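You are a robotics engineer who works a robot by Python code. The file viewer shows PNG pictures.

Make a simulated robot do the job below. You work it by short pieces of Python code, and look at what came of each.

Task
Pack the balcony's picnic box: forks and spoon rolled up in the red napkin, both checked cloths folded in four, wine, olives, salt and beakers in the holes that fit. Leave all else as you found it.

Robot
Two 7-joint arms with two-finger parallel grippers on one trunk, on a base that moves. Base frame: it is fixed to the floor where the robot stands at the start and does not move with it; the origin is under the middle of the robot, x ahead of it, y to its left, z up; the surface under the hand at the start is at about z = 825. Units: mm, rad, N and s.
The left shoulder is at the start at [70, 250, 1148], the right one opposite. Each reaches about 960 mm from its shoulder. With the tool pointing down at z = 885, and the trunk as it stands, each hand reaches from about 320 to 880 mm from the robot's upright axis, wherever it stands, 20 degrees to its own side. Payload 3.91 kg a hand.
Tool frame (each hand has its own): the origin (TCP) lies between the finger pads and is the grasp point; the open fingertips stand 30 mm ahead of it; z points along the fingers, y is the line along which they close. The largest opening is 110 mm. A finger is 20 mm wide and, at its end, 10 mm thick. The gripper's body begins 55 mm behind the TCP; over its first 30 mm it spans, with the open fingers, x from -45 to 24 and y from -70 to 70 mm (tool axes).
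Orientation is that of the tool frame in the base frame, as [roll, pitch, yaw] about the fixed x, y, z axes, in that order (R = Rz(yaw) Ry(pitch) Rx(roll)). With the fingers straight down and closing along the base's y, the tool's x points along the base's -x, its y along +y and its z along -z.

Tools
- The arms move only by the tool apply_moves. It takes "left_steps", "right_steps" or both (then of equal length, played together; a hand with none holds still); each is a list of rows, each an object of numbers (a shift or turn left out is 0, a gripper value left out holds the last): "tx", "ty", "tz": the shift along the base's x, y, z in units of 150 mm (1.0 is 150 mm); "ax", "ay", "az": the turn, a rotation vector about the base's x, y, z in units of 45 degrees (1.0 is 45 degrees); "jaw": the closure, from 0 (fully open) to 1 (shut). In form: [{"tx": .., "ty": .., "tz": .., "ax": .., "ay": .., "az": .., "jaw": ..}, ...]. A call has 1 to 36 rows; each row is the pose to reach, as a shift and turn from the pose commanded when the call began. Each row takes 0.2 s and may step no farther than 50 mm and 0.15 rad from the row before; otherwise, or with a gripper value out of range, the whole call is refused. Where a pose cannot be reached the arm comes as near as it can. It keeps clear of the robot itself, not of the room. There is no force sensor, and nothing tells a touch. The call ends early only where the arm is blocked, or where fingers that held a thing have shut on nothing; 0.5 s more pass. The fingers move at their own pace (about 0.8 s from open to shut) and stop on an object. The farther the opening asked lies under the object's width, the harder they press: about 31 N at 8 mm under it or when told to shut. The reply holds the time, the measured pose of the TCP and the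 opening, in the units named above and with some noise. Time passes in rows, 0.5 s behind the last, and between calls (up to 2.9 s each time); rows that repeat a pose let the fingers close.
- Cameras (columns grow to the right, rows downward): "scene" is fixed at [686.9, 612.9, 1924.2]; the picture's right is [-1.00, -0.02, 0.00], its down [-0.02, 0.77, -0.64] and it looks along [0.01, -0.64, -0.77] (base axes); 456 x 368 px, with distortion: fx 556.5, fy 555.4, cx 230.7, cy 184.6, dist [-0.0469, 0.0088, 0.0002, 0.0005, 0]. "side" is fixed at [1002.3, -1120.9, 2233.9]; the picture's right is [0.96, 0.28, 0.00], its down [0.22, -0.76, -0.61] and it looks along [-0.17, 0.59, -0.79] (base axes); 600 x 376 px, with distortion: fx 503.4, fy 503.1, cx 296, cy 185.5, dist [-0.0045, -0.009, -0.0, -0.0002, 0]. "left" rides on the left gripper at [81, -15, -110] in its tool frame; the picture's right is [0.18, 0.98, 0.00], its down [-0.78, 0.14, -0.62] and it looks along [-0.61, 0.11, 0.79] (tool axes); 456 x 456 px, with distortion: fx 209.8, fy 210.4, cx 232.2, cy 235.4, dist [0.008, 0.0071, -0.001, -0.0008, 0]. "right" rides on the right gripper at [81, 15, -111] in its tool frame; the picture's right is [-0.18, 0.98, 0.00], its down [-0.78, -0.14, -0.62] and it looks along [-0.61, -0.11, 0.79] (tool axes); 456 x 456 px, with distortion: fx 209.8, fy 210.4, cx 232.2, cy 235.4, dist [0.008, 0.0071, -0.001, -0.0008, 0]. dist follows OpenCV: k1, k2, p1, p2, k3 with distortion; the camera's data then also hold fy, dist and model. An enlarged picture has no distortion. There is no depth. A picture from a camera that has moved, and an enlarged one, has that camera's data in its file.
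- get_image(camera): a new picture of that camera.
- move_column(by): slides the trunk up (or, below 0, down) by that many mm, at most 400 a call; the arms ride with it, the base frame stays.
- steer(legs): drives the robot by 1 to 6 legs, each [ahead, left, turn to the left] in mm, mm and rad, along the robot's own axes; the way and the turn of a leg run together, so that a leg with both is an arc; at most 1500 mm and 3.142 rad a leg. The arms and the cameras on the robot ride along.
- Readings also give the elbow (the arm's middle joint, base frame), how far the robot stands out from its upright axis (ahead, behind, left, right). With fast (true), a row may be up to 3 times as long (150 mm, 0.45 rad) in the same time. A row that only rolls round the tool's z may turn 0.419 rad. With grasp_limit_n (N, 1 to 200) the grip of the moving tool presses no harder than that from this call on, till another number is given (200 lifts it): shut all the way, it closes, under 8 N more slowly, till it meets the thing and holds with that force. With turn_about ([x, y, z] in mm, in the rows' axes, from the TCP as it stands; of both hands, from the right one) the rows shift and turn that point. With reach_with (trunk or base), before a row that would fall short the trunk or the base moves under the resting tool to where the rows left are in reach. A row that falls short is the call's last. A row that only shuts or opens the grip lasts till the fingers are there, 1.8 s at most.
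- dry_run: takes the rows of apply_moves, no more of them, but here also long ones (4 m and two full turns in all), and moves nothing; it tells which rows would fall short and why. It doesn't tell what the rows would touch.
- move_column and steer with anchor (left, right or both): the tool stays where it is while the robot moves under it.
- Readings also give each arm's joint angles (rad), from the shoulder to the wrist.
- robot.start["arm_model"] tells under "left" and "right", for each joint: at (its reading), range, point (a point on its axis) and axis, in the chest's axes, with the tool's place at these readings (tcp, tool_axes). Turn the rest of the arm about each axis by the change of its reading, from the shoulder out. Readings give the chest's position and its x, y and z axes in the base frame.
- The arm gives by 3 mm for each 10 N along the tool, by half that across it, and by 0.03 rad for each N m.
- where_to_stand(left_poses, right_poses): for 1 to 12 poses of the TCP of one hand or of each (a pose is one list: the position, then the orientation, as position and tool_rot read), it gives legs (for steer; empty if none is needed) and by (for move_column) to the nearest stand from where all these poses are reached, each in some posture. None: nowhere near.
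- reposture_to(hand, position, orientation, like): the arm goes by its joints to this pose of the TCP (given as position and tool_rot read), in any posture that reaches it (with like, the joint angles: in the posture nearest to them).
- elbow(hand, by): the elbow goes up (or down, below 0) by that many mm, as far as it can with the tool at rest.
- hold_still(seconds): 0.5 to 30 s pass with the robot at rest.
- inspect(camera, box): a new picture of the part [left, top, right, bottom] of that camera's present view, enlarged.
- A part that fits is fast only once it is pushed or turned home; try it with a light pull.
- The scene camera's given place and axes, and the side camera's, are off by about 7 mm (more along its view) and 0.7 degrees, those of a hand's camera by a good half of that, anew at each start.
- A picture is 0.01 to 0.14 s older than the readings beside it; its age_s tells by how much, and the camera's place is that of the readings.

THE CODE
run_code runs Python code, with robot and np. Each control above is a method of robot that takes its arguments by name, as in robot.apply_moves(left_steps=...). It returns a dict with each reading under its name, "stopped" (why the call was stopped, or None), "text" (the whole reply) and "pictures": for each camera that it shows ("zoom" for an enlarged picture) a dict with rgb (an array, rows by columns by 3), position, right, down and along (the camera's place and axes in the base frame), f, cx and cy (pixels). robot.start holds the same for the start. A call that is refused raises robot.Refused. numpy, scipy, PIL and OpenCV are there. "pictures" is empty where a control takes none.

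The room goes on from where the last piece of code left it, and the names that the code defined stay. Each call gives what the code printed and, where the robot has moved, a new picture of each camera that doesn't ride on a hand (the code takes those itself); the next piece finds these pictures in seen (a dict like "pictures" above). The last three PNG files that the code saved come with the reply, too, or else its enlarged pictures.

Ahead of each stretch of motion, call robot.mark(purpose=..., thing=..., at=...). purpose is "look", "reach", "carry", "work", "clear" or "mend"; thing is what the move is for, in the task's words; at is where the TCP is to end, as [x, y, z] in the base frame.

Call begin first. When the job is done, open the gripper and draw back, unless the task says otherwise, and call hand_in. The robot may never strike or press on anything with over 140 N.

Request:
begin()

```text
The code runs in /workdir/runs/start0.
clock: 0.0
left_position: [654.1, 232.5, 1091.5]
left_tool_rot: [3.14, -0.002, -3.136]
left_opening: 110.1
left_joint angles: [1.841, 0.679, -1.632, 1.484, 1.77, -1.696, 0.817]
left_elbow: [383.0, 484.8, 1232.9]
right_position: [547.8, -374.3, 1132.8]
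right_tool_rot: [3.133, 0.002, 3.138]
right_opening: 110.1
right_joint angles: [2.211, 1.056, -1.941, 1.768, -1.232, 1.696, -2.463]
right_elbow: [245.1, -588.7, 1268.9]
trunk travel left (down, up): [-583.0, 357.0]
robot x, y, heading: [1.3, -0.3, 0.004]
stands out: [710.0, 290.0, 560.0, 670.0]
chest position: [4.5, -0.7, 1147.2]
chest axes: [[1.0, 0.0, -0.0039], [0.0, 1.0, 0.0005], [0.0039, -0.0005, 1.0]]
at 0 s; pictures: scene, side
```

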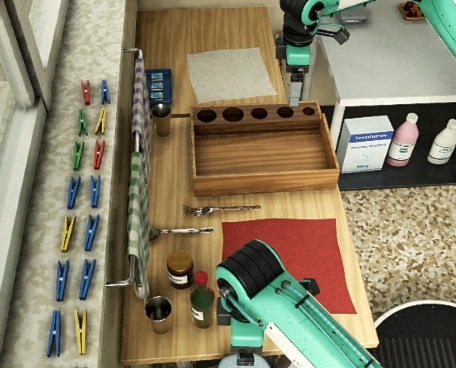

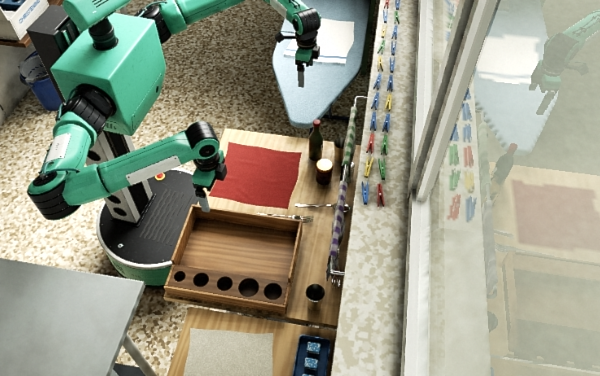

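```python
import numpy as np, cv2, os
from PIL import Image
print(robot.start.keys())
print(robot.start['text'][:3000])
print(robot.start['arm_model'])
def save(p,name,scale=1):
    im=Image.fromarray(p['rgb'])
    if scale!=1: im=im.resize((int(im.width*scale),int(im.height*scale)),Image.LANCZOS)
    im.save(name)
r=robot.get_image(camera='left'); L0=r['pictures']['left']; print({k:v for k,v in L0.items() if k!='rgb'})
r=robot.get_image(camera='right'); R0=r['pictures']['right']
save(L0,'l.png',2); save(R0,'r.png',2)
```

```text
dict_keys(['stopped', 'text', 'clock', 'left_position', 'left_tool_rot', 'left_opening', 'left_joint angles', 'left_elbow', 'right_position', 'right_tool_rot', 'right_opening', 'right_joint angles', 'right_elbow', 'trunk travel left (down, up)', 'robot x, y, heading', 'stands out', 'chest position', 'chest axes', 'pictures', 'arm_model'])
clock: 0.0
left_position: [654.1, 232.5, 1091.5]
left_tool_rot: [3.14, -0.002, -3.136]
left_opening: 110.1
left_joint angles: [1.841, 0.679, -1.632, 1.484, 1.77, -1.696, 0.817]
left_elbow: [383.0, 484.8, 1232.9]
right_position: [547.8, -374.3, 1132.8]
right_tool_rot: [3.133, 0.002, 3.138]
right_opening: 110.1
right_joint angles: [2.211, 1.056, -1.941, 1.768, -1.232, 1.696, -2.463]
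right_elbow: [245.1, -588.7, 1268.9]
trunk travel left (down, up): [-583.0, 357.0]
robot x, y, heading: [1.3, -0.3, 0.004]
stands out: [710.0, 290.0, 560.0, 670.0]
chest position: [4.5, -0.7, 1147.2]
chest axes: [[1.0, 0.0, -0.0039], [0.0, 1.0, 0.0005], [0.0039, -0.0005, 1.0]]
{'left': {'at': [1.84132, 0.67806, -1.63118, 1.48318, 1.76924, -1.69646, 0.81681], 'range': [[-1.15192, 2.96706], [-0.40143, 2.56563], [-2.56563, 2.56563], [0.03491, 2.51327], [-2.86234, 2.86234], [-2.00713, 2.00713], [-3.00197, 3.00197]], 'point': [[65.5, 175.0, 0.5], [65.5, 250.6, 0.5], [155.4, 325.9, 25.8], [377.7, 486.0, 87.0], [472.3, 414.7, 106.4], [644.0, 233.7, 139.1], [644.4, 233.7, 84.1]], 'axis': [[0.0, -1.0, 0.0005], [-0.2711, 0.0005, 0.9626], [-0.7496, -0.6275, -0.2108], [0.2341, 0.0465, -0.9711], [-0.6823, 0.7194, -0.13], [-0.7251, -0.6886, -0.0049], [-0.0068, 0.0001, 1.0]], 'slides': [False, False, False, False, False, False, False], 'tcp': [645.3, 233.7, -50.9], 'tool_axes': [[-1.0, -0.0056, -0.0068], [-0.0056, 1.0, -0.0002], [0.0068, -0.0001, -1.0]]}, 'right': {'at': [2.21151, 1.05662, -1.94081, 1.76732, -1.23273, 1.69663, -2.46301], 'range': [[-1.15192, 2.96706], [-0.40143, 2.56563], [-2.56563, 2.56563], [0.03491, 2.51327], [-2.86234, 2.86234], [-2.00713, 2.00713], [-3.00197, 3.00197]], 'point': [[65.5, -173.8, 0.7], [65.5, -249.4, 0.7], [112.6, -353.9, 36.2], [240.0, -588.4, 123.1], [342.6, -530.3, 145.9], [537.0, -374.4, 180.3], [537.6, -374.0, 125.3]], 'axis': [[0.0, -1.0, 0.0005], [0.6009, -0.0004, -0.7993], [0.3931, -0.8706, 0.296], [-0.3085, 0.1784, 0.9343], [0.7728, 0.6198, 0.1369], [-0.6256, 0.7802, -0.0005], [0.0093, 0.0068, -0.9999]], 'slides': [False, False, False, False, False, False, False], 'tcp': [538.8, -373.1, -9.7], 'tool_axes': [[-1.0, 0.0028, -0.0093], [0.0027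, 1.0, 0.0068], [0.0093, 0.0068, -0.9999]]}}
{'position': array([ 573.8,  218.2, 1203.4]), 'right': array([-1.835e-01,  9.830e-01,  3.000e-04]), 'down': array([0.7754, 0.1445, 0.6148]), 'along': array([ 0.6043,  0.113 , -0.7887]), 'f': 209.8, 'cx': 232.2, 'cy': 235.4, 'fy': 210.4, 'dist': array([ 0.008 ,  0.0071, -0.001 , -0.0008,  0.    ]), 'model': 'radial', 'age_s': 0.026}
at 0 s; pictures: l.png, r.png
```

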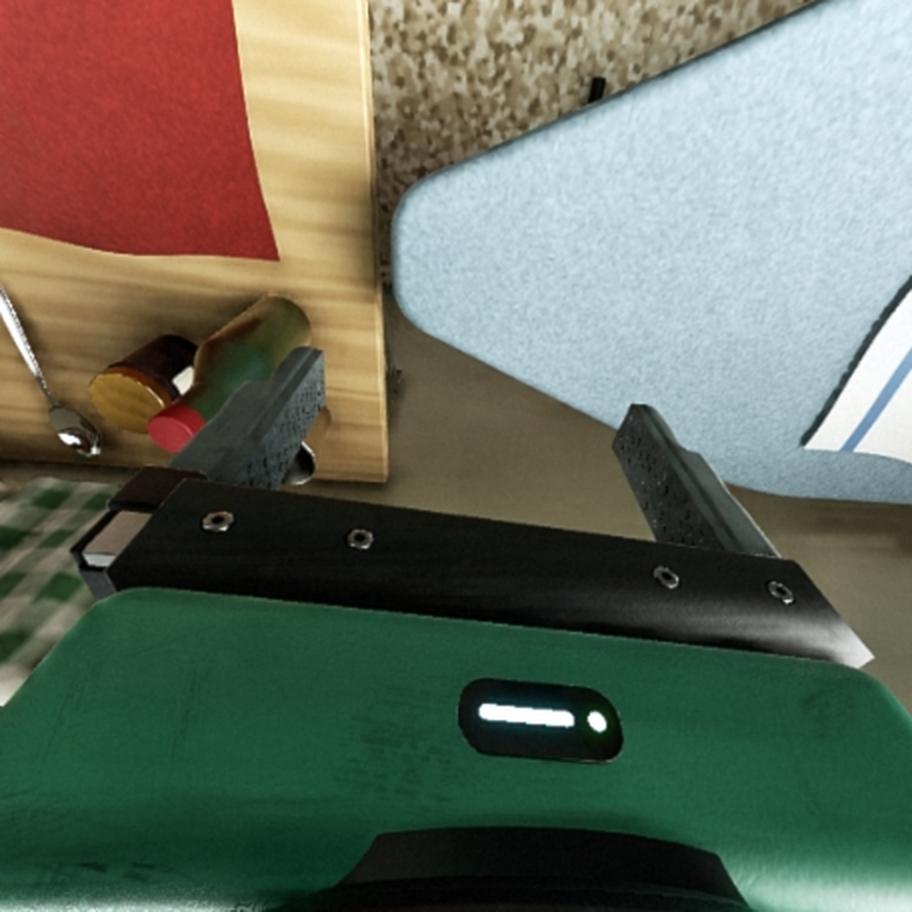

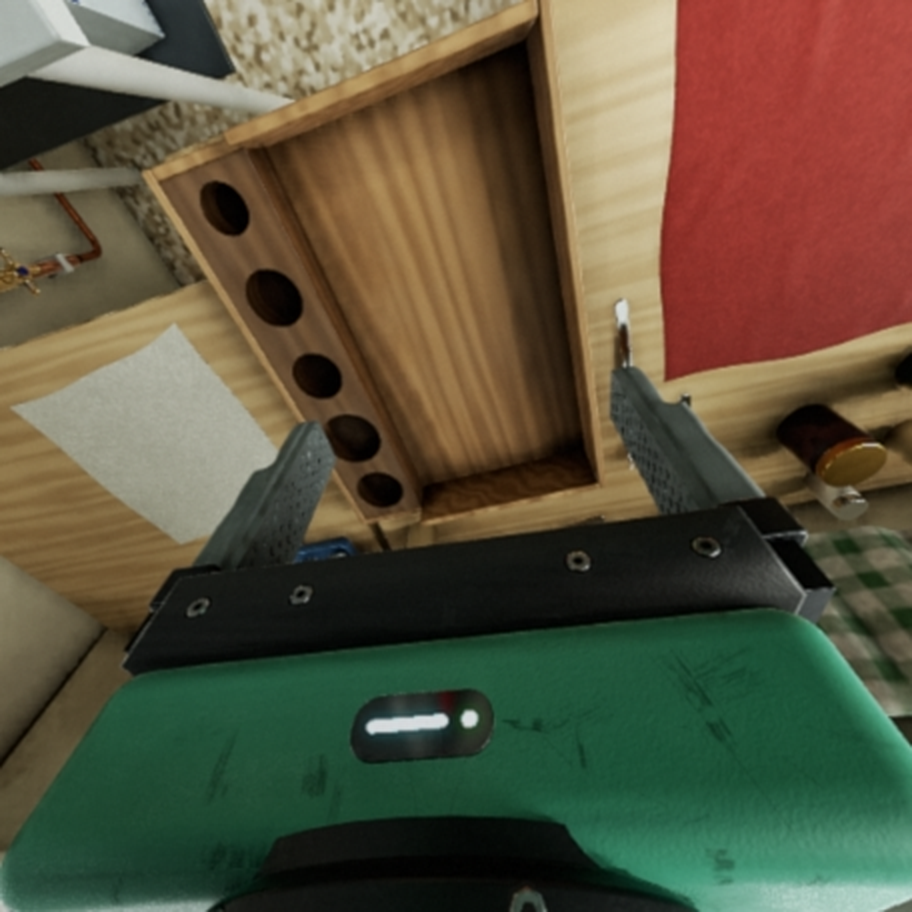

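```python
def zoom(cam,box,name=None):
    r=robot.inspect(camera=cam,box=box); p=r['pictures']['zoom']
    if name: save(p,name)
    return p
Z1=zoom('scene',[100,180,290,368],'z1.png'); print(Z1['rgb'].shape,{k:v for k,v in Z1.items() if k!='rgb'})
Z2=zoom('scene',[110,30,350,230],'z2.png')
Z3=zoom('side',[190,90,400,290],'z3.png')
```

```text
(373, 456, 3) {'position': array([ 686.9,  612.9, 1924.2]), 'right': array([-0.9998, -0.0205,  0.    ]), 'down': array([-0.0158,  0.7687, -0.6394]), 'along': array([ 0.0131, -0.6393, -0.7688]), 'f': 1092.4, 'cx': 298.8, 'cy': 9.0, 'age_s': 0.081}
at 0 s; pictures: z1.png, z2.png, z3.png
```

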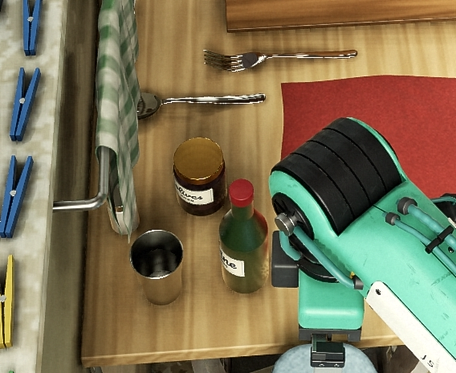

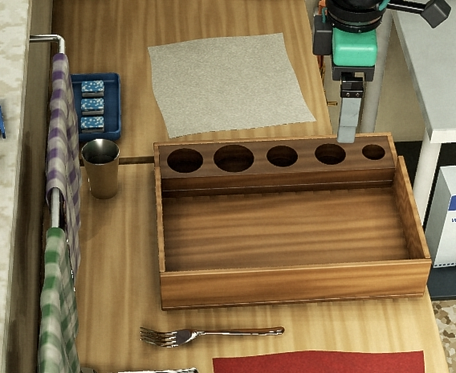

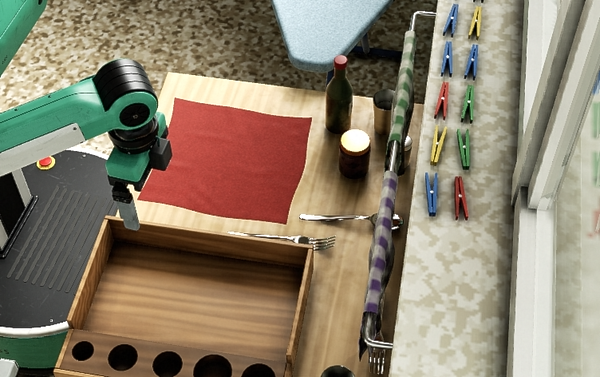

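```python
def big(cam,box,name,s=2):
    p=zoom(cam,box); save(p,name,s); return p
A=big('side',[270,200,390,300],'z1.png')
B=big('side',[290,100,390,220],'z2.png')
C=big('side',[160,260,360,376],'z3.png')
```

```text
at 0 s; pictures: z1.png, z2.png, z3.png
```

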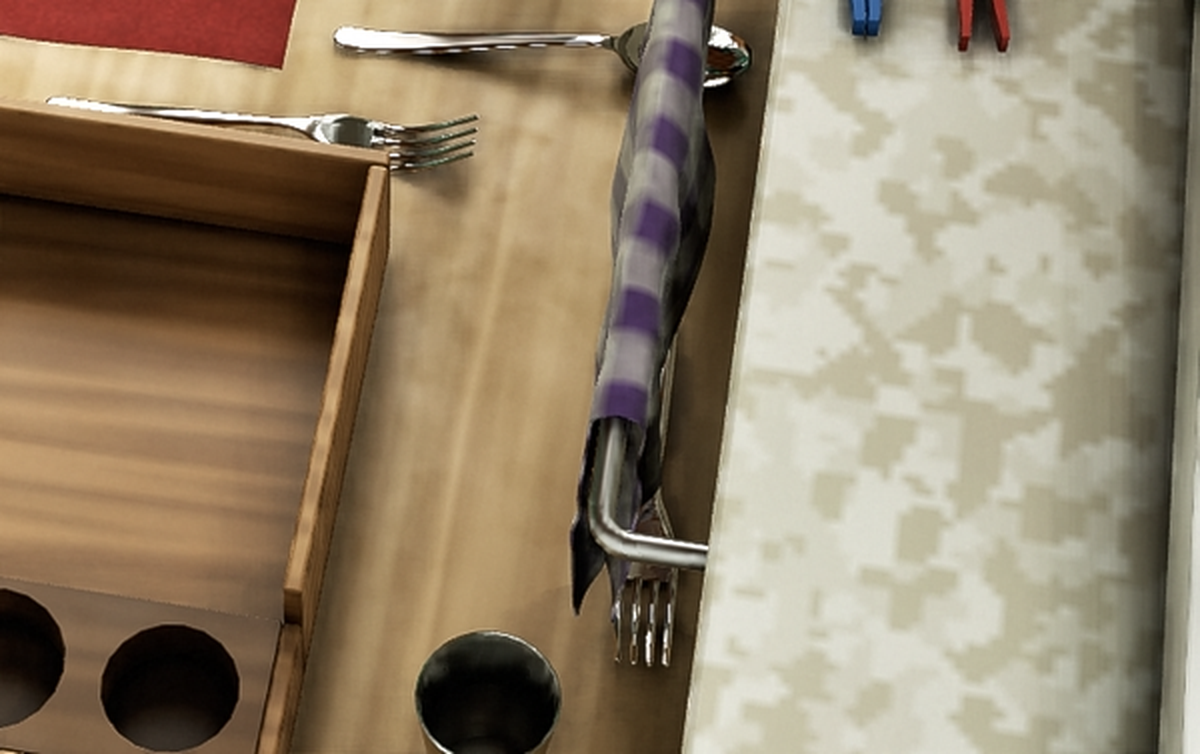

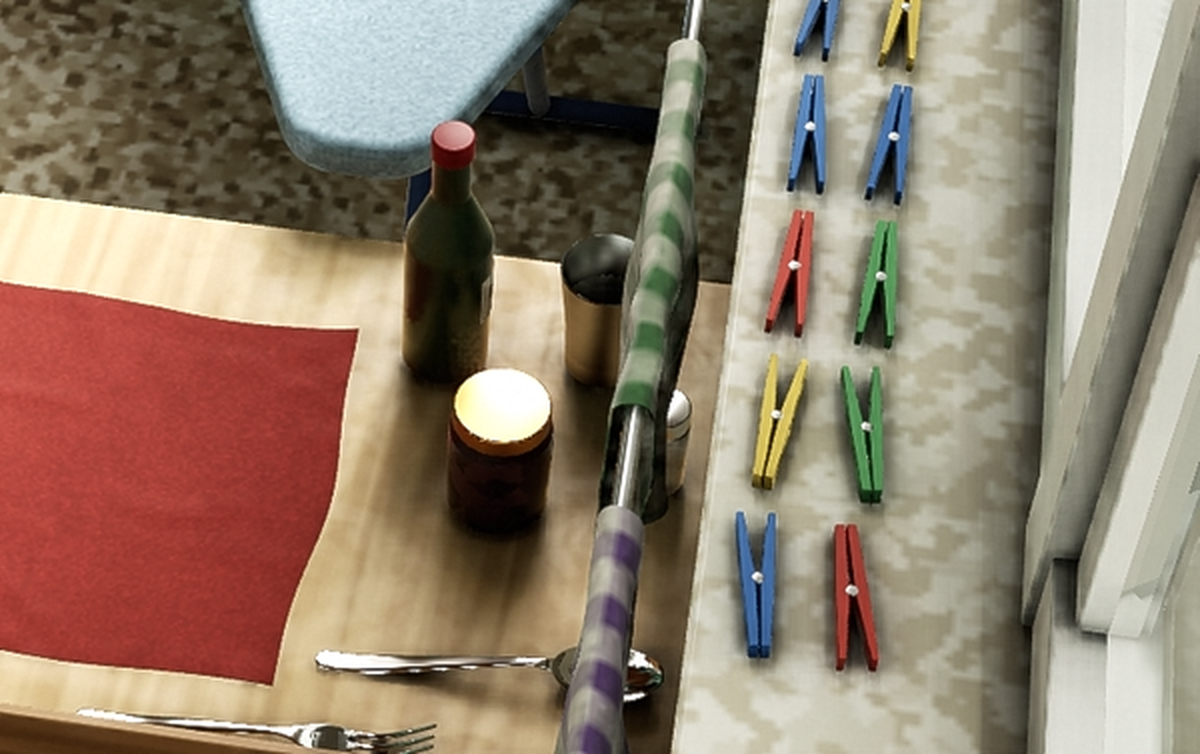

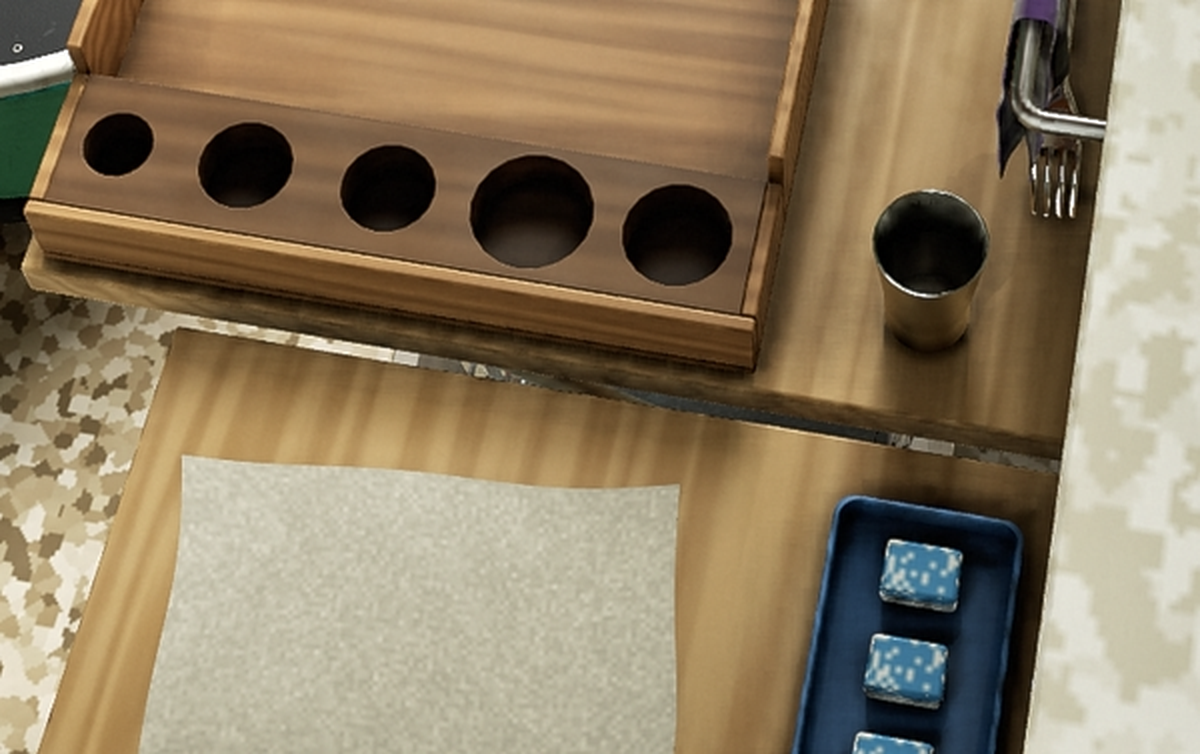

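```python
D=big('scene',[100,200,240,330],'z1.png')
E=big('scene',[110,40,220,170],'z2.png')
F=big('scene',[180,80,350,210],'z3.png')
```

```text
at 0 s; pictures: z1.png, z2.png, z3.png
```

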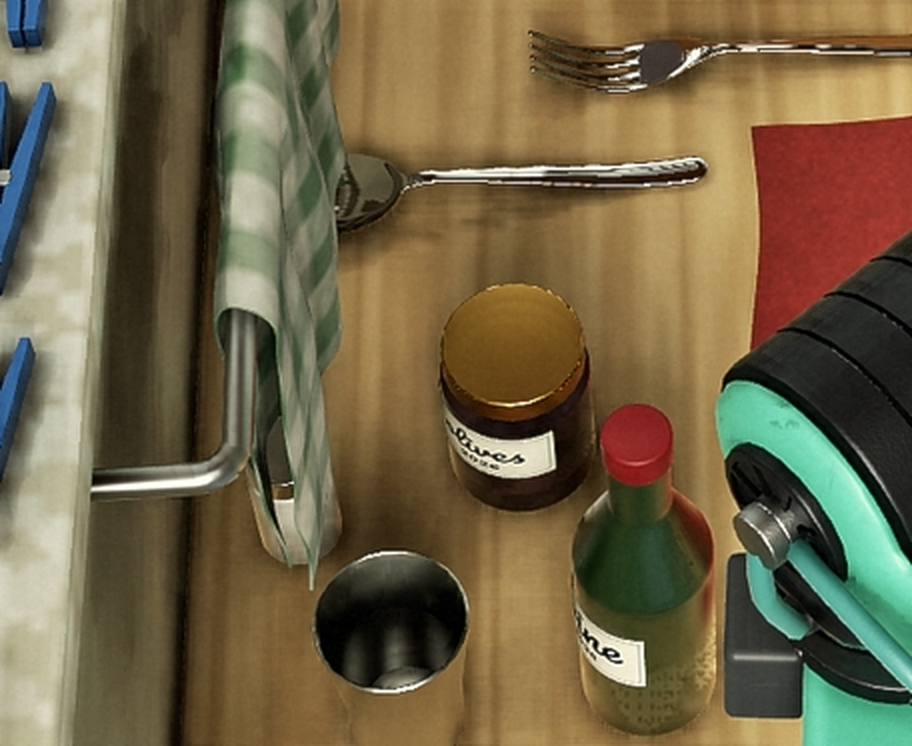

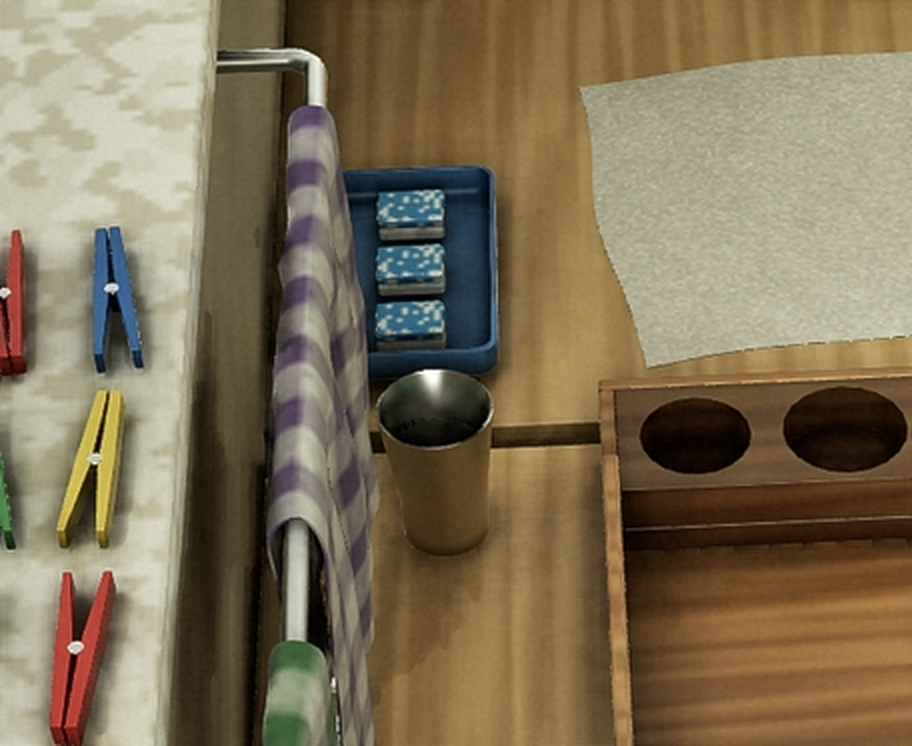

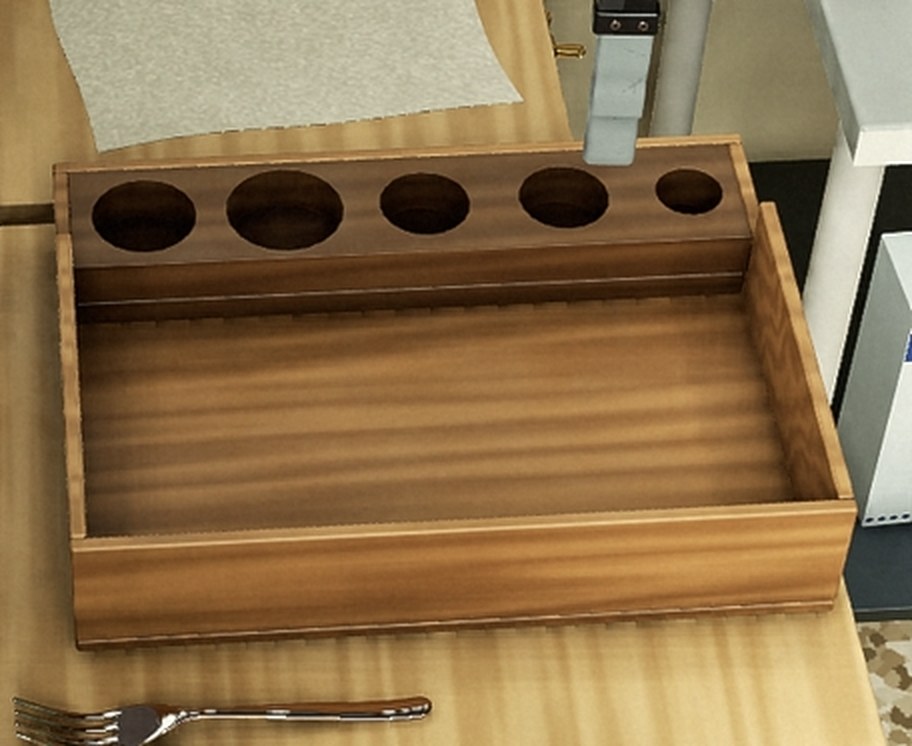

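```python
from scipy.spatial.transform import Rotation as Rot
from scipy.optimize import least_squares
np.set_printoptions(precision=1,suppress=True,linewidth=160)
def ray(p,u,v,s=1):
    u=(u+0.5)/s-0.5; v=(v+0.5)/s-0.5
    fy=p.get('fy',p['f'])
    x=(u-p['cx'])/p['f']; y=(v-p['cy'])/fy
    if 'dist' in p and p['dist'] is not None:
        K=np.array([[p['f'],0,p['cx']],[0,fy,p['cy']],[0,0,1.]])
        x,y=cv2.undistortPoints(np.array([[[u,v]]],float),K,np.array(p['dist'],float))[0,0]
    d=x*np.array(p['right'])+y*np.array(p['down'])+np.array(p['along'])
    return np.array(p['position'],float),d/np.linalg.norm(d)
def onz(p,u,v,z,s=1):
    o,d=ray(p,u,v,s); return o+d*(z-o[2])/d[2]
def tri(*rs):
    A=np.zeros((3,3));b=np.zeros(3)
    for o,d in rs:
        M=np.eye(3)-np.outer(d,d);A+=M;b+=M@o
    x=np.linalg.solve(A,b)
    return x,[round(float(np.linalg.norm((np.eye(3)-np.outer(d,d))@(x-o))),1) for o,d in rs]
def proj(p,X,s=1):
    X=np.atleast_2d(np.array(X,float))-np.array(p['position'])
    c=np.stack([X@np.array(p['right']),X@np.array(p['down']),X@np.array(p['along'])],1)
    fy=p.get('fy',p['f'])
    K=np.array([[p['f'],0,p['cx']],[0,fy,p['cy']],[0,0,1.]])
    dist=np.array(p['dist'],float) if 'dist' in p else np.zeros(5)
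    uv=cv2.projectPoints(c,np.zeros(3),np.zeros(3),K,dist)[0][:,0]
    return (uv+0.5)*s-0.5
pairs={
'h_salt':((F,689,191),(C,118,144),(R0,225,208)),
'h2':((F,563,197),(C,246,165),(R0,274,297)),
'h3':((F,424,203),(C,388,188),(R0,317,375)),
'h4':((F,285,210),(C,532,211),(R0,353,438)),
'h5':((F,144,216),(C,677,234),(R0,380,489)),
'winetop':((D,637,434),(B,454,135),(L0,170,428)),
'olivetop':((D,513,344),(B,503,404),(L0,127,403)),
'beak1':((D,391,621),(B,606,268)),
'beak2':((E,435,408),(C,931,241)),
'spoonend':((D,707,168),(B,316,660)),
'nap_far_right':((D,752,127),(B,273,685),(R0,665,381)),
'forkend':((F,431,707),(B,78,713),(R0,622,299)),
'box_fl':((F,72,545),(A,389,152),(R0,603,484)),
'greyc':((E,647,367),(C,680,485)),
'greyc2':((F,523,100),(C,182,456),(R0,176,323)),
'railbendR':((E,314,62),(A,603,535)),
'purpR':((E,310,106),(A,620,420)),
'purpL':((E,297,520),(B,620,508)),
'greenR':((E,296,642),(B,632,405)),
'greenL':((D,243,309),(B,686,41)),
}
for k,v in pairs.items():
    print(k,tri(*[ray(p,u,w,2) for p,u,w in v[:2]]), tri(*[ray(p,u,w,2) for p,u,w in v]))
```

```text
h_salt (array([ 483.2, -536.4,  873. ]), [11.9, 11.9]) (array([ 479.9, -537.9,  872.2]), [14.9, 9.1, 6.2])
h2 (array([ 548.9, -529.4,  873.5]), [11.6, 11.6]) (array([ 545.4, -531.5,  871.7]), [14.8, 8.9, 6.7])
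h3 (array([ 621.1, -521.7,  874.5]), [11.3, 11.3]) (array([ 618. , -524. ,  871.8]), [14.1, 9.0, 6.3])
h4 (array([ 693.1, -513.7,  875. ]), [10.6, 10.6]) (array([ 690.8, -515.6,  872.2]), [12.7, 9.0, 4.9])
h5 (array([ 765.2, -505.9,  876.2]), [10.4, 10.4]) (array([ 763.3, -508.3,  873.1]), [12.4, 9.0, 5.1])
winetop (array([ 742.6,   75.7, 1009.8]), [10.6, 10.6]) (array([ 738.8,   76.3, 1002.6]), [14.8, 8.5, 8.7])
olivetop (array([798.4, -19.7, 910.5]), [10.5, 10.5]) (array([795. , -19.3, 904. ]), [14.4, 8.0, 8.0])
beak1 (array([831.1,  94.9, 910.9]), [11.6, 11.6]) (array([831.1,  94.9, 910.9]), [11.6, 11.6])
beak2 (array([ 887.2, -488.9,  906.2]), [9.2, 9.2]) (array([ 887.2, -488.9,  906.2]), [9.2, 9.2])
spoonend (array([ 732.5, -158.8,  829.9]), [11.2, 11.2]) (array([ 732.5, -158.8,  829.9]), [11.2, 11.2])
nap_far_right (array([ 714.4, -181. ,  829.2]), [11.0, 11.0]) (array([ 711.9, -180.2,  825.7]), [13.4, 9.1, 4.9])
forkend (array([ 619.4, -228.9,  830. ]), [11.4, 11.4]) (array([ 616.3, -229.2,  826.2]), [14.2, 9.2, 5.7])
box_fl (array([ 784.9, -259.5,  904.5]), [10.4, 10.4]) (array([ 783. , -260.9,  898.9]), [12.6, 9.3, 5.8])
greyc (array([ 797.1, -608.2,  827.2]), [10.0, 10.0]) (array([ 797.1, -608.2,  827.2]), [10.0, 10.0])
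greyc2 (array([ 562.3, -660.9,  824.5]), [11.3, 11.3]) (array([ 559.6, -661.8,  822.7]), [13.7, 9.2, 4.7])
railbendR (array([ 925.1, -507.9, 1088.3]), [7.8, 7.8]) (array([ 925.1, -507.9, 1088.3]), [7.8, 7.8])
purpR (array([ 920.8, -467.5, 1096. ]), [7.7, 7.7]) (array([ 920.8, -467.5, 1096. ]), [7.7, 7.7])
purpL (array([ 893.4, -220.4, 1097.3]), [8.6, 8.6]) (array([ 893.4, -220.4, 1097.3]), [8.6, 8.6])
greenR (array([ 885.4, -158.6, 1097.5]), [8.9, 8.9]) (array([ 885.4, -158.6, 1097.5]), [8.9, 8.9])
greenL (array([ 859.8,   87.9, 1100.2]), [10.0, 10.0]) (array([ 859.8,   87.9, 1100.2]), [10.0, 10.0])
at 0 s; pictures: none, as the robot has not moved
```

```python
G=big('scene',[260,50,340,120],'z1.png')
H=big('side',[160,160,260,225],'z2.png')
I=big('side',[255,30,355,95],'z3.png')
def pose(r,h):
    return np.array(r[h+'_position'],float),Rot.from_euler('xyz',r[h+'_tool_rot']).as_matrix()
for h,p in (('right',G),('right',H),('left',I)):
    P,R=pose(robot.start,h)
    pts=[P+R@np.array([x,y,30]) for y in(-65,-55,55,65) for x in(-10,10)]
    print(h);print(np.c_[pts,proj(p,pts,2)])
```

```text
right
[[ 557.6 -439.1 1102.3  402.4  162.3]
 [ 537.6 -439.  1102.2  492.6  163.8]
 [ 557.7 -429.1 1102.3  404.7  190.5]
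 [ 537.7 -429.  1102.3  495.4  192.1]
 [ 558.1 -319.1 1103.3  431.5  520.8]
 [ 538.1 -319.  1103.3  527.5  522.5]
 [ 558.1 -309.1 1103.4  434.1  552.7]
 [ 538.1 -309.  1103.3  530.6  554.4]]
right
[[ 557.6 -439.1 1102.3  581.2  622.2]
 [ 537.6 -439.  1102.2  502.3  602.7]
 [ 557.7 -429.1 1102.3  597.3  588.4]
 [ 537.7 -429.  1102.3  518.7  569.1]
 [ 558.1 -319.1 1103.3  766.1  235.2]
 [ 538.1 -319.  1103.3  690.6  217.6]
 [ 558.1 -309.1 1103.4  780.7  204.7]
 [ 538.1 -309.  1103.3  705.5  187.2]]
left
[[ 664.4  167.6 1061.4  601.1  677.9]
 [ 644.4  167.5 1061.4  536.7  665.7]
 [ 664.3  177.6 1061.4  609.8  656.3]
 [ 644.3  177.5 1061.4  545.6  644.1]
 [ 663.7  287.6 1061.6  701.4  427.8]
 [ 643.7  287.5 1061.6  639.4  416.5]
 [ 663.7  297.6 1061.6  709.5  407.9]
 [ 643.7  297.5 1061.6  647.6  396.6]]
at 0 s; pictures: z1.png, z2.png, z3.png
```

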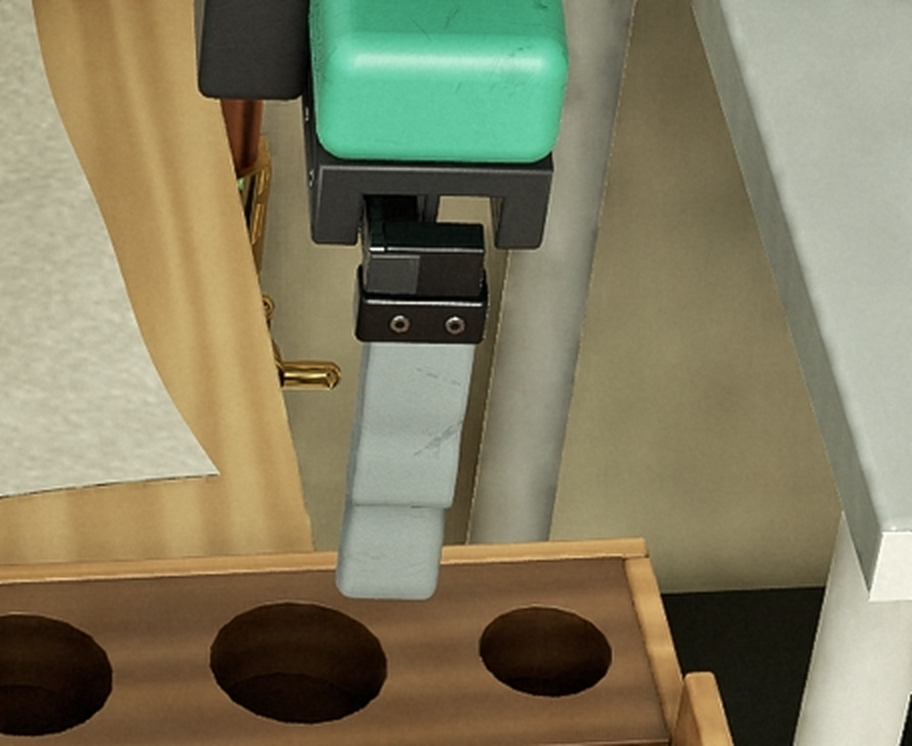

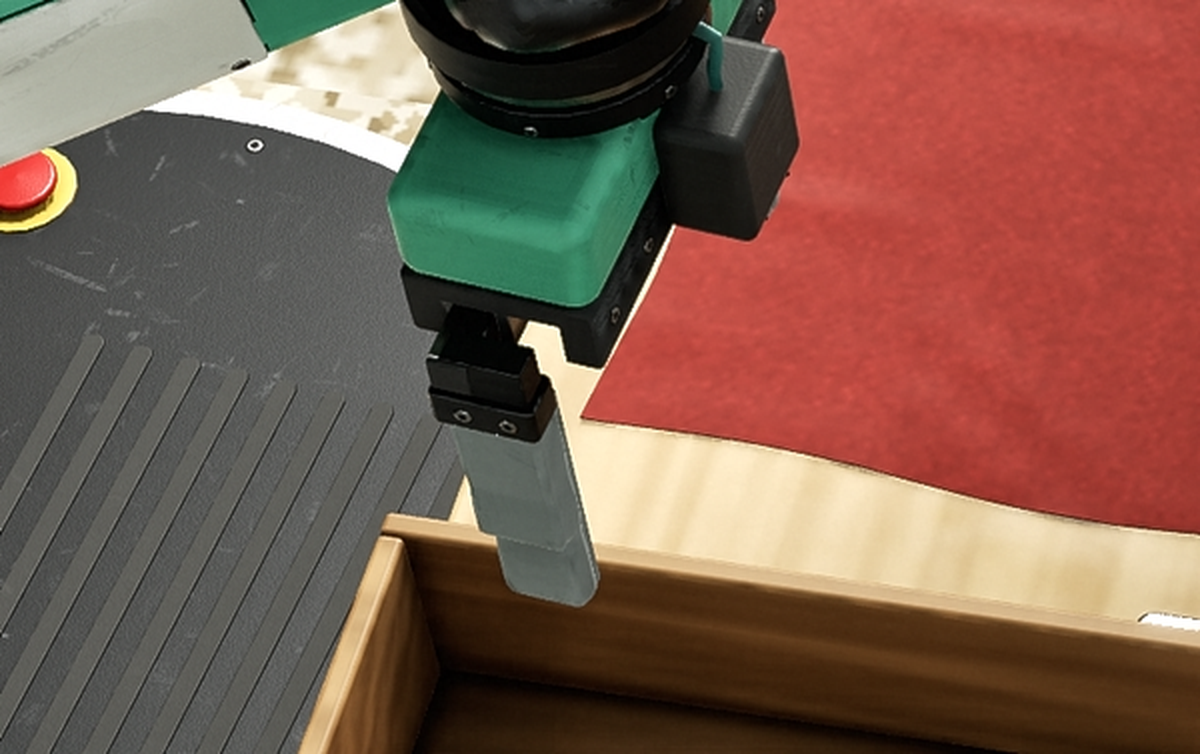

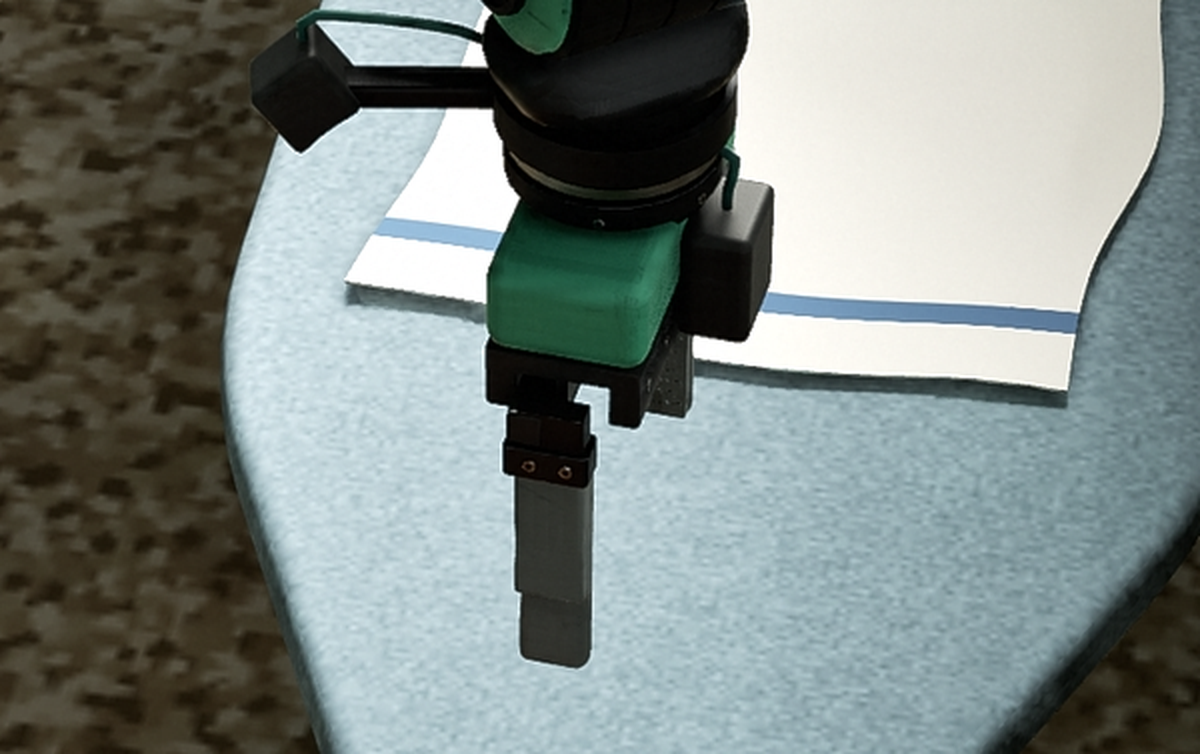

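```python
J=big('left',[0,80,220,260],'z1.png')
K=big('right',[260,130,456,330],'z2.png')
M=big('right',[50,0,330,280],'z3.png')
```

```text
at 0 s; pictures: z1.png, z2.png, z3.png
```

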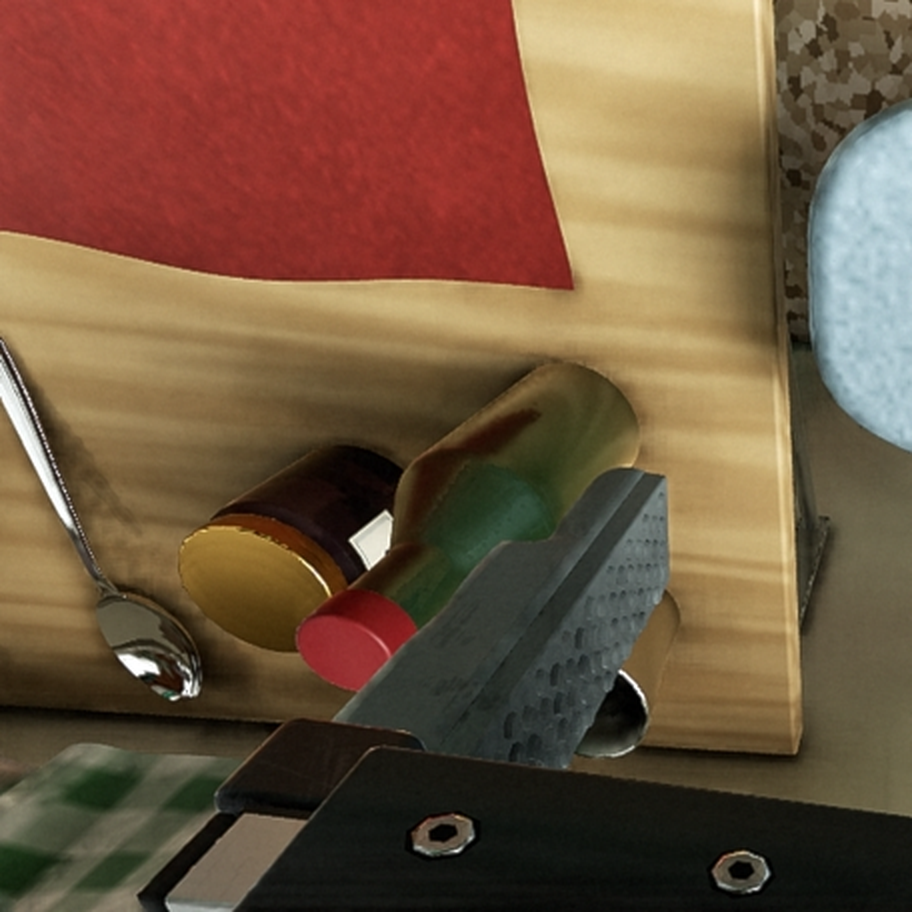

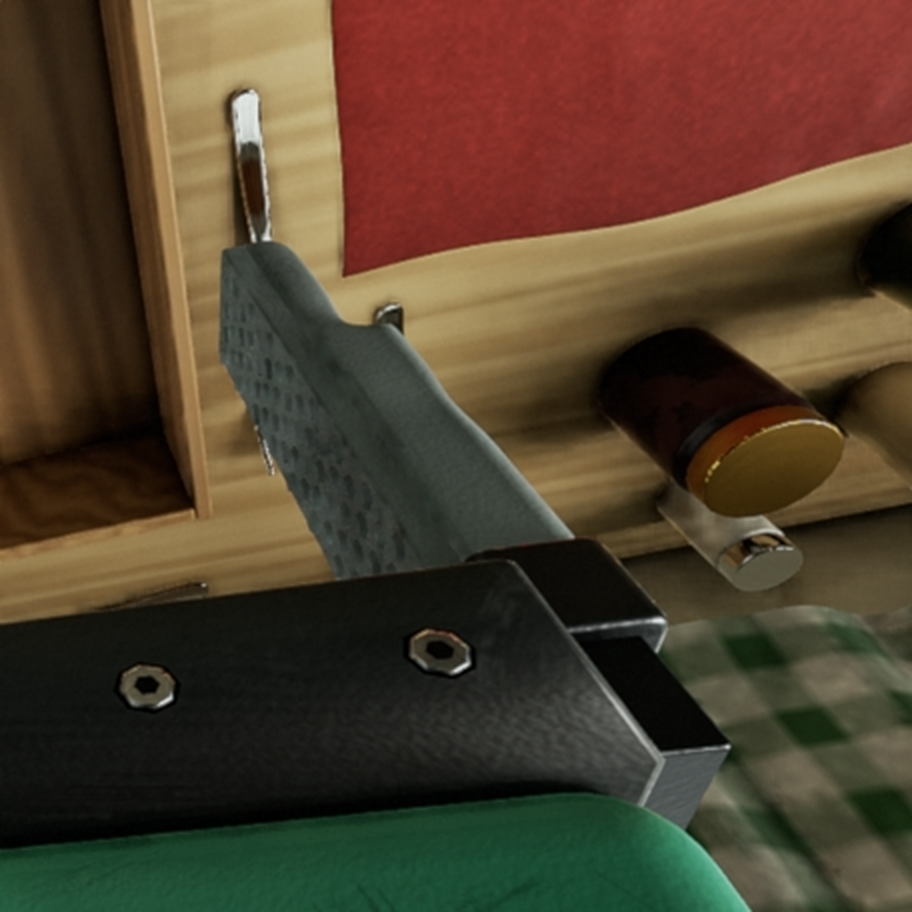

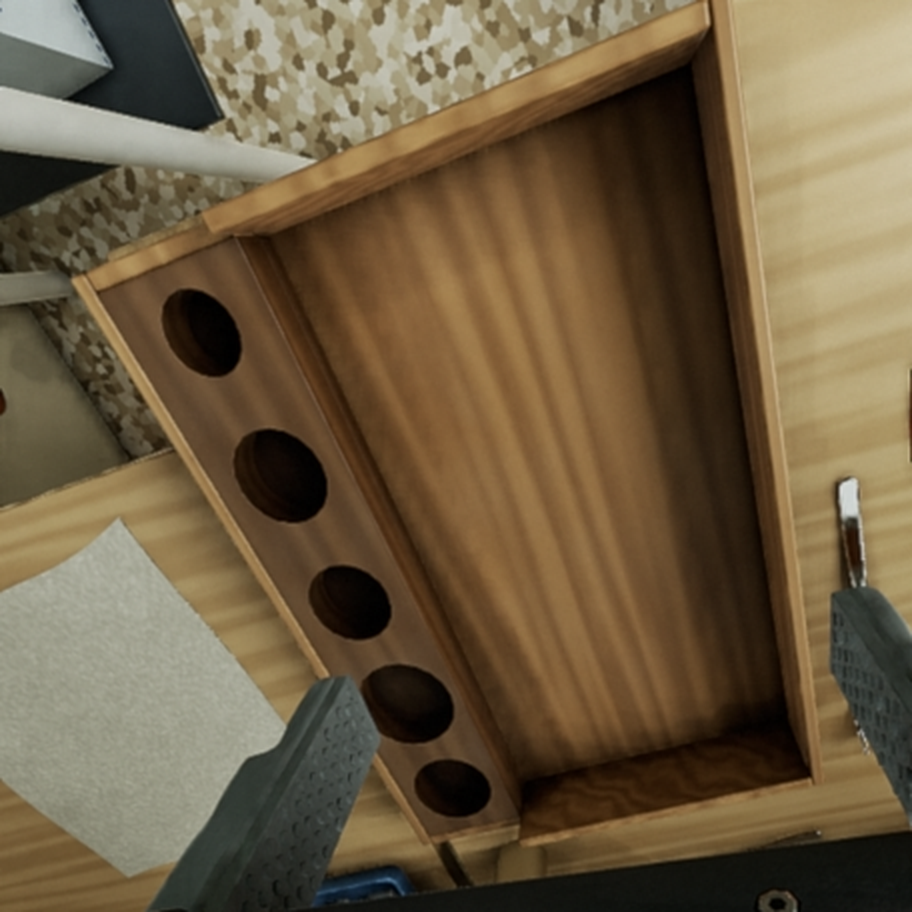

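```python
for h,p in (('left',J),('right',K),('right',M)):
    P,R=pose(robot.start,h)
    loc=[[x,y,30] for y in(-55,55) for x in(-10,10)]
    pts=[P+R@np.array(l) for l in loc]
    print(h);print(np.c_[loc,proj(p,pts,2)])
for n,p in dict(A=A,B=B,C=C,H=H,I=I).items(): p['cam']='side'
for p in (D,E,F,G): p['cam']='scene'
for p in (J,L0): p['cam']='left'; p['tool']=pose(robot.start,'left'); p['vid']='l0'
for p in (K,M,R0): p['cam']='right'; p['tool']=pose(robot.start,'right'); p['vid']='r0'
OBS={
'h1':[(F,689,191),(C,118,144),(M,202,332),(G,546,651)],
'h2':[(F,563,197),(C,246,165),(M,281,475),(G,298,662)],
'h3':[(F,424,203),(C,388,188),(M,350,602)],
'h4':[(F,285,210),(C,532,211),(M,407,703)],
'h5':[(F,144,216),(C,677,234),(M,453,788),(E,695,435)],
'winetop':[(D,637,430),(B,454,135),(J,345,650)],
'olivetop':[(D,513,344),(B,503,404),(J,255,587),(K,774,467)],
'napFR':[(D,752,127),(B,273,685),(K,343,276),(A,280,68)],
'napFL':[(B,358,329),(J,573,289)],
'forkend':[(F,431,707),(B,78,713),(K,245,90)],
'boxNR':[(G,644,539),(C,26,201),(M,73,277)],
'greyN':[(G,219,473),(C,182,456),(M,119,518)],
'greyF':[(E,647,367),(C,680,485)],
'beak1':[(D,391,621),(B,606,268)],
'beak2':[(E,435,408),(C,931,241)],
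'spoonend':[(D,707,168),(B,316,660),(A,334,38)],
'purpR':[(E,310,106),(A,620,420)],
'greenL':[(D,243,309),(B,686,41)],
}
ZK={'napFR':826,'napFL':826}
```

```text
left
[[ -10.   -55.    30.   653.2  603.8]
 [  10.   -55.    30.   649.2  501.8]
 [ -10.    55.    30.  1227.2  691.7]
 [  10.    55.    30.  1266.5  603.8]]
right
[[ -10.   -55.    30.  -403.4  448.8]
 [  10.   -55.    30.  -446.2  354.3]
 [ -10.    55.    30.   217.8  355.5]
 [  10.    55.    30.   221.8  245.8]]
right
[[-10.  -55.   30.  383.4 735.3]
 [ 10.  -55.   30.  352.7 667.6]
 [-10.   55.   30.  828.4 668.5]
 [ 10.   55.   30.  831.2 589.9]]
at 0 s; pictures: none, as the robot has not moved
```

```python
# tool-fixed observations in hand cams: (pic,u,v,local)
FING=[(J,667,474,[10,-55,30]),(J,669,587,[-10,-55,30]),(L0,630,404,[10,55,30]),(L0,611,446,[-10,55,30]),
      (K,221,247,[10,55,30]),(K,219,355,[-10,55,30]),(M,348,675,[10,-55,30]),(M,381,741,[-10,-55,30])]
ANCH=[(G,385,598,'r0',[0,64,30]),(H,545,601,'r0',[0,-64,30]),(I,555,665,'l0',[0,-64,30])]
VIEWS={'r0':pose(robot.start,'right'),'l0':pose(robot.start,'left')}
CAL={c:np.zeros(6) for c in ('scene','side','left','right')}
VC={}
def corr(p,cal=None,vc=None):
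    cal=CAL if cal is None else cal; vc=VC if vc is None else vc
    q=dict(p); c=cal[p['cam']]
    Rc=np.stack([p['right'],p['down'],p['along']],1); U,_,Vt=np.linalg.svd(Rc); Rc=U@Vt
    pos=np.array(p['position'])+Rc@c[:3]; Rc=Rc@Rot.from_rotvec(c[3:]).as_matrix()
    if p.get('vid') in vc:
        d=vc[p['vid']]; T=p['tool'][0]; dR=Rot.from_rotvec(d[3:]).as_matrix()
        pos=T+d[:3]+dR@(pos-T); Rc=dR@Rc
    q['position']=pos;q['right'],q['down'],q['along']=Rc.T
    return q
def angres(q,u,v,X,s=2):
    o,d=ray(q,u,v,s); w=X-o; w=w/np.linalg.norm(w)
    e=np.cross(d,w); return e
def BA(verbose=True):
    names=list(OBS); cams=list(CAL); vids=list(VIEWS)
    X0=[tri(*[ray(corr(p),u,v,2) for p,u,v in OBS[n]])[0] for n in names]
    x0=np.concatenate([CAL[c] for c in cams]+[VC.get(v,np.zeros(6)) for v in vids]+X0)
    nc=6*len(cams); nv=6*len(vids)
    def unp(x): return {c:x[6*i:6*i+6] for i,c in enumerate(cams)},{v:x[nc+6*i:nc+6*i+6] for i,v in enumerate(vids)},x[nc+nv:].reshape(-1,3)
    sig={'scene':0.0006,'side':0.0006,'left':0.002,'right':0.002}
    def res(x):
        cal,vc,X=unp(x); r=[]; cache={}
        def cq(p):
            if id(p) not in cache: cache[id(p)]=corr(p,cal,vc)
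            return cache[id(p)]
        for c in cams:
            k=1 if c in('scene','side') else 0.55
            r+=[cal[c][:3]/(k*np.array([5,5,8.])),cal[c][3:]/(k*0.009)]
        for v in vids: r+=[vc[v][:3]/2.2,vc[v][3:]/0.005]
        for n,Xi in zip(names,X):
            for p,u,v in OBS[n]: r.append(angres(cq(p),u,v,Xi)/sig[p['cam']])
            if n in ZK: r.append([(Xi[2]-ZK[n])/2.5])
        def tp(vid,l):
            P,R=VIEWS[vid]; d=vc[vid]; return P+d[:3]+Rot.from_rotvec(d[3:]).as_matrix()@R@np.array(l,float)
        for p,u,v,l in FING: r.append(angres(cq(p),u,v,tp(p['vid'],l))/0.005)
        for p,u,v,vid,l in ANCH: r.append(angres(cq(p),u,v,tp(vid,l))/0.001)
        return np.concatenate(r)
    s=least_squares(res,x0,x_scale='jac',loss='soft_l1',f_scale=2)
    cal,vc,X=unp(s.x); CAL.update(cal); VC.update(vc)
    PT=dict(zip(names,X))
    if verbose:
        print('cost',s.cost)
        for c in cams: print(c,cal[c][:3],np.degrees(cal[c][3:]).round(2).tolist())
        for v in vids: print(v,vc[v][:3],np.degrees(vc[v][3:]).round(2).tolist())
        for n in names: print(n,PT[n],tri(*[ray(corr(p),u,v,2) for p,u,v in OBS[n]])[1])
    return PT
PT=BA()
```

```text
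cost 20.27918875175733
scene [  6.6   0.3 -10.3] [0.07, 0.57, -0.56]
side [-2.1  1.4  2.1] [-0.06, 0.15, 0.27]
left [-5.2  2.2  7. ] [0.01, -0.13, -0.06]
right [ 1.  -0.5  0.3] [0.1, -0.23, 0.12]
r0 [ 1.1  2.6 -1.5] [-0.31, 0.11, -0.07]
l0 [ 0.3 -3.   0.8] [-0.05, 0.06, 0.05]
h1 [ 472.9 -537.4  874.5] [0.3, 0.2, 0.2, 0.2]
h2 [ 538.5 -530.8  874.1] [0.5, 0.0, 0.5, 0.0]
h3 [ 611.  -523.7  874.2] [0.4, 0.2, 0.4]
h4 [ 683.2 -515.9  873.8] [0.3, 0.2, 0.4]
h5 [ 756.  -508.6  874.5] [0.1, 0.2, 0.2, 0.3]
winetop [ 735.1   74.7 1004.5] [0.5, 0.4, 0.4]
olivetop [790.1 -20.7 904.5] [0.1, 0.8, 0.5, 0.5]
napFR [ 704.9 -182.4  825.5] [0.5, 0.7, 0.4, 0.5]
napFL [683.1  76.7 827.1] [0.6, 0.6]
forkend [ 609.6 -230.7  827.2] [0.8, 0.8, 0.8]
boxNR [ 443.6 -579.7  877.4] [0.4, 0.5, 0.3]
greyN [ 551.7 -662.   825. ] [0.5, 0.5, 0.9]
greyF [ 787.3 -611.1  825.5] [0.1, 0.1]
beak1 [824.   94.8 903. ] [0.6, 0.6]
beak2 [ 878.7 -492.2  903.2] [0.2, 0.2]
spoonend [ 723.2 -160.   825.4] [0.4, 0.4, 0.3]
purpR [ 914.  -471.2 1093.9] [0.3, 0.3]
greenL [ 854.5   87.  1093.7] [0.6, 0.6]
at 0 s; pictures: none, as the robot has not moved
```

```python
def Z(p,u,v,z,s=2): return onz(corr(p),u,v,z,s)
def T3(*obs,s=2): return tri(*[ray(corr(p),u,v,s) for p,u,v in obs])
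th=np.radians(6.0); U=np.array([np.cos(th),np.sin(th),0]); V=np.array([-np.sin(th),np.cos(th),0]); W=np.array([0,0,1.])
def tf(X): X=np.array(X,float); return np.stack([X@U,X@V,X[...,2]],-1)
def bf(u,v,z): return u*U+v*V+z*W
def circfit(P):
    P=np.array(P)[:,:2]; Am=np.c_[2*P,np.ones(len(P))]; s=np.linalg.lstsq(Am,(P**2).sum(1),rcond=None)[0]
    return s[:2],2*np.sqrt(s[2]+s[0]**2+s[1]**2)
g=cv2.GaussianBlur(C['rgb'].astype(float).sum(2),(3,3),0)
for n in ['h1','h2','h3','h4','h5']:
    c=PT[n]; pts=[]
    for a in np.linspace(0,2*np.pi,36,endpoint=False):
        rr=np.arange(12,40,0.25); X=c+np.outer(rr,[np.cos(a),np.sin(a),0]); uv=proj(corr(C),X)
        val=cv2.remap(g.astype(np.float32),uv[:,0].astype(np.float32)[None],uv[:,1].astype(np.float32)[None],cv2.INTER_LINEAR)[0]
        lim=int(np.searchsorted(rr,{'h1':22,'h2':28,'h3':28,'h4':35,'h5':32}[n])); d=np.diff(val[:lim]); pts.append(X[np.argmax(d)]+0.125*np.array([np.cos(a),np.sin(a),0]))
    print(n,circfit(pts),tf(c))
for n in PT: print(n,tf(PT[n]))
# widths
def wid(p,a,b,X):
    q=corr(p); d1=ray(q,*a,2)[1]; d2=ray(q,*b,2)[1]
    return np.arccos(d1@d2)*np.linalg.norm(np.array(X)-q['position'])
print('wine body',wid(B,(403,300),(491,300),[735,75,880]),wid(D,(573,580),(714,580),[735,75,920]),'cap',wid(B,(432,145),(476,145),[735,75,1000]))
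print('olive body',wid(B,(448,460),(551,460),[790,-21,865]),'lid',wid(B,(454,404),(552,404),[790,-21,904]),wid(D,(441,344),(585,344),[790,-21,904]))
print('beaker top',wid(C,(873,241),(989,241),[879,-492,903]),'bottom',wid(C,(884,315),(970,315),[879,-492,827]),wid(E,(404,525),(488,525),[879,-492,827]))
print('salt top',T3((K,766,565),(B,668,408)), 'w',wid(K,(727,565),(803,565),[880,0,890]))
print('sill edge',T3((E,217,62),(A,708,555)))
```

```text
h1 (array([ 472.6, -537.4]), np.float64(34.63151919500944)) [ 414.1 -583.8  874.5]
h2 (array([ 538. , -530.6]), np.float64(46.57958935477385)) [ 480.1 -584.2  874.1]
h3 (array([ 610.5, -523.3]), np.float64(46.74692131892461)) [ 552.9 -584.7  874.2]
h4 (array([ 683. , -515.7]), np.float64(60.600760349018934)) [ 625.6 -584.5  873.8]
h5 (array([ 755.7, -508.6]), np.float64(53.836874986327686)) [ 698.7 -584.8  874.5]
h1 [ 414.1 -583.8  874.5]
h2 [ 480.1 -584.2  874.1]
h3 [ 552.9 -584.7  874.2]
h4 [ 625.6 -584.5  873.8]
h5 [ 698.7 -584.8  874.5]
winetop [ 738.9   -2.6 1004.5]
olivetop [ 783.6 -103.2  904.5]
napFR [ 681.9 -255.1  825.5]
napFL [687.4   4.9 827.1]
forkend [ 582.1 -293.1  827.2]
boxNR [ 380.5 -622.9  877.4]
greyN [ 479.5 -716.1  825. ]
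greyF [ 719.1 -690.1  825.5]
beak1 [829.4   8.2 903. ]
beak2 [ 822.4 -581.3  903.2]
spoonend [ 702.5 -234.7  825.4]
purpR [ 859.7 -564.2 1093.9]
greenL [ 858.9   -2.8 1093.7]
wine body 50.65153613033944 50.0645697462686 cap 23.99842767970554
olive body 57.47464424645872 lid 53.718994711392 54.41577344754597
beaker top 55.383109429979626 bottom 42.75758590218006 41.14295393284713
salt top (array([876.8,  19.3, 883.4]), [0.3, 0.3]) w 27.93681542436018
sill edge (array([ 956.8, -509.1, 1087.3]), [2.8, 2.8])
at 0 s; pictures: none, as the robot has not moved
```

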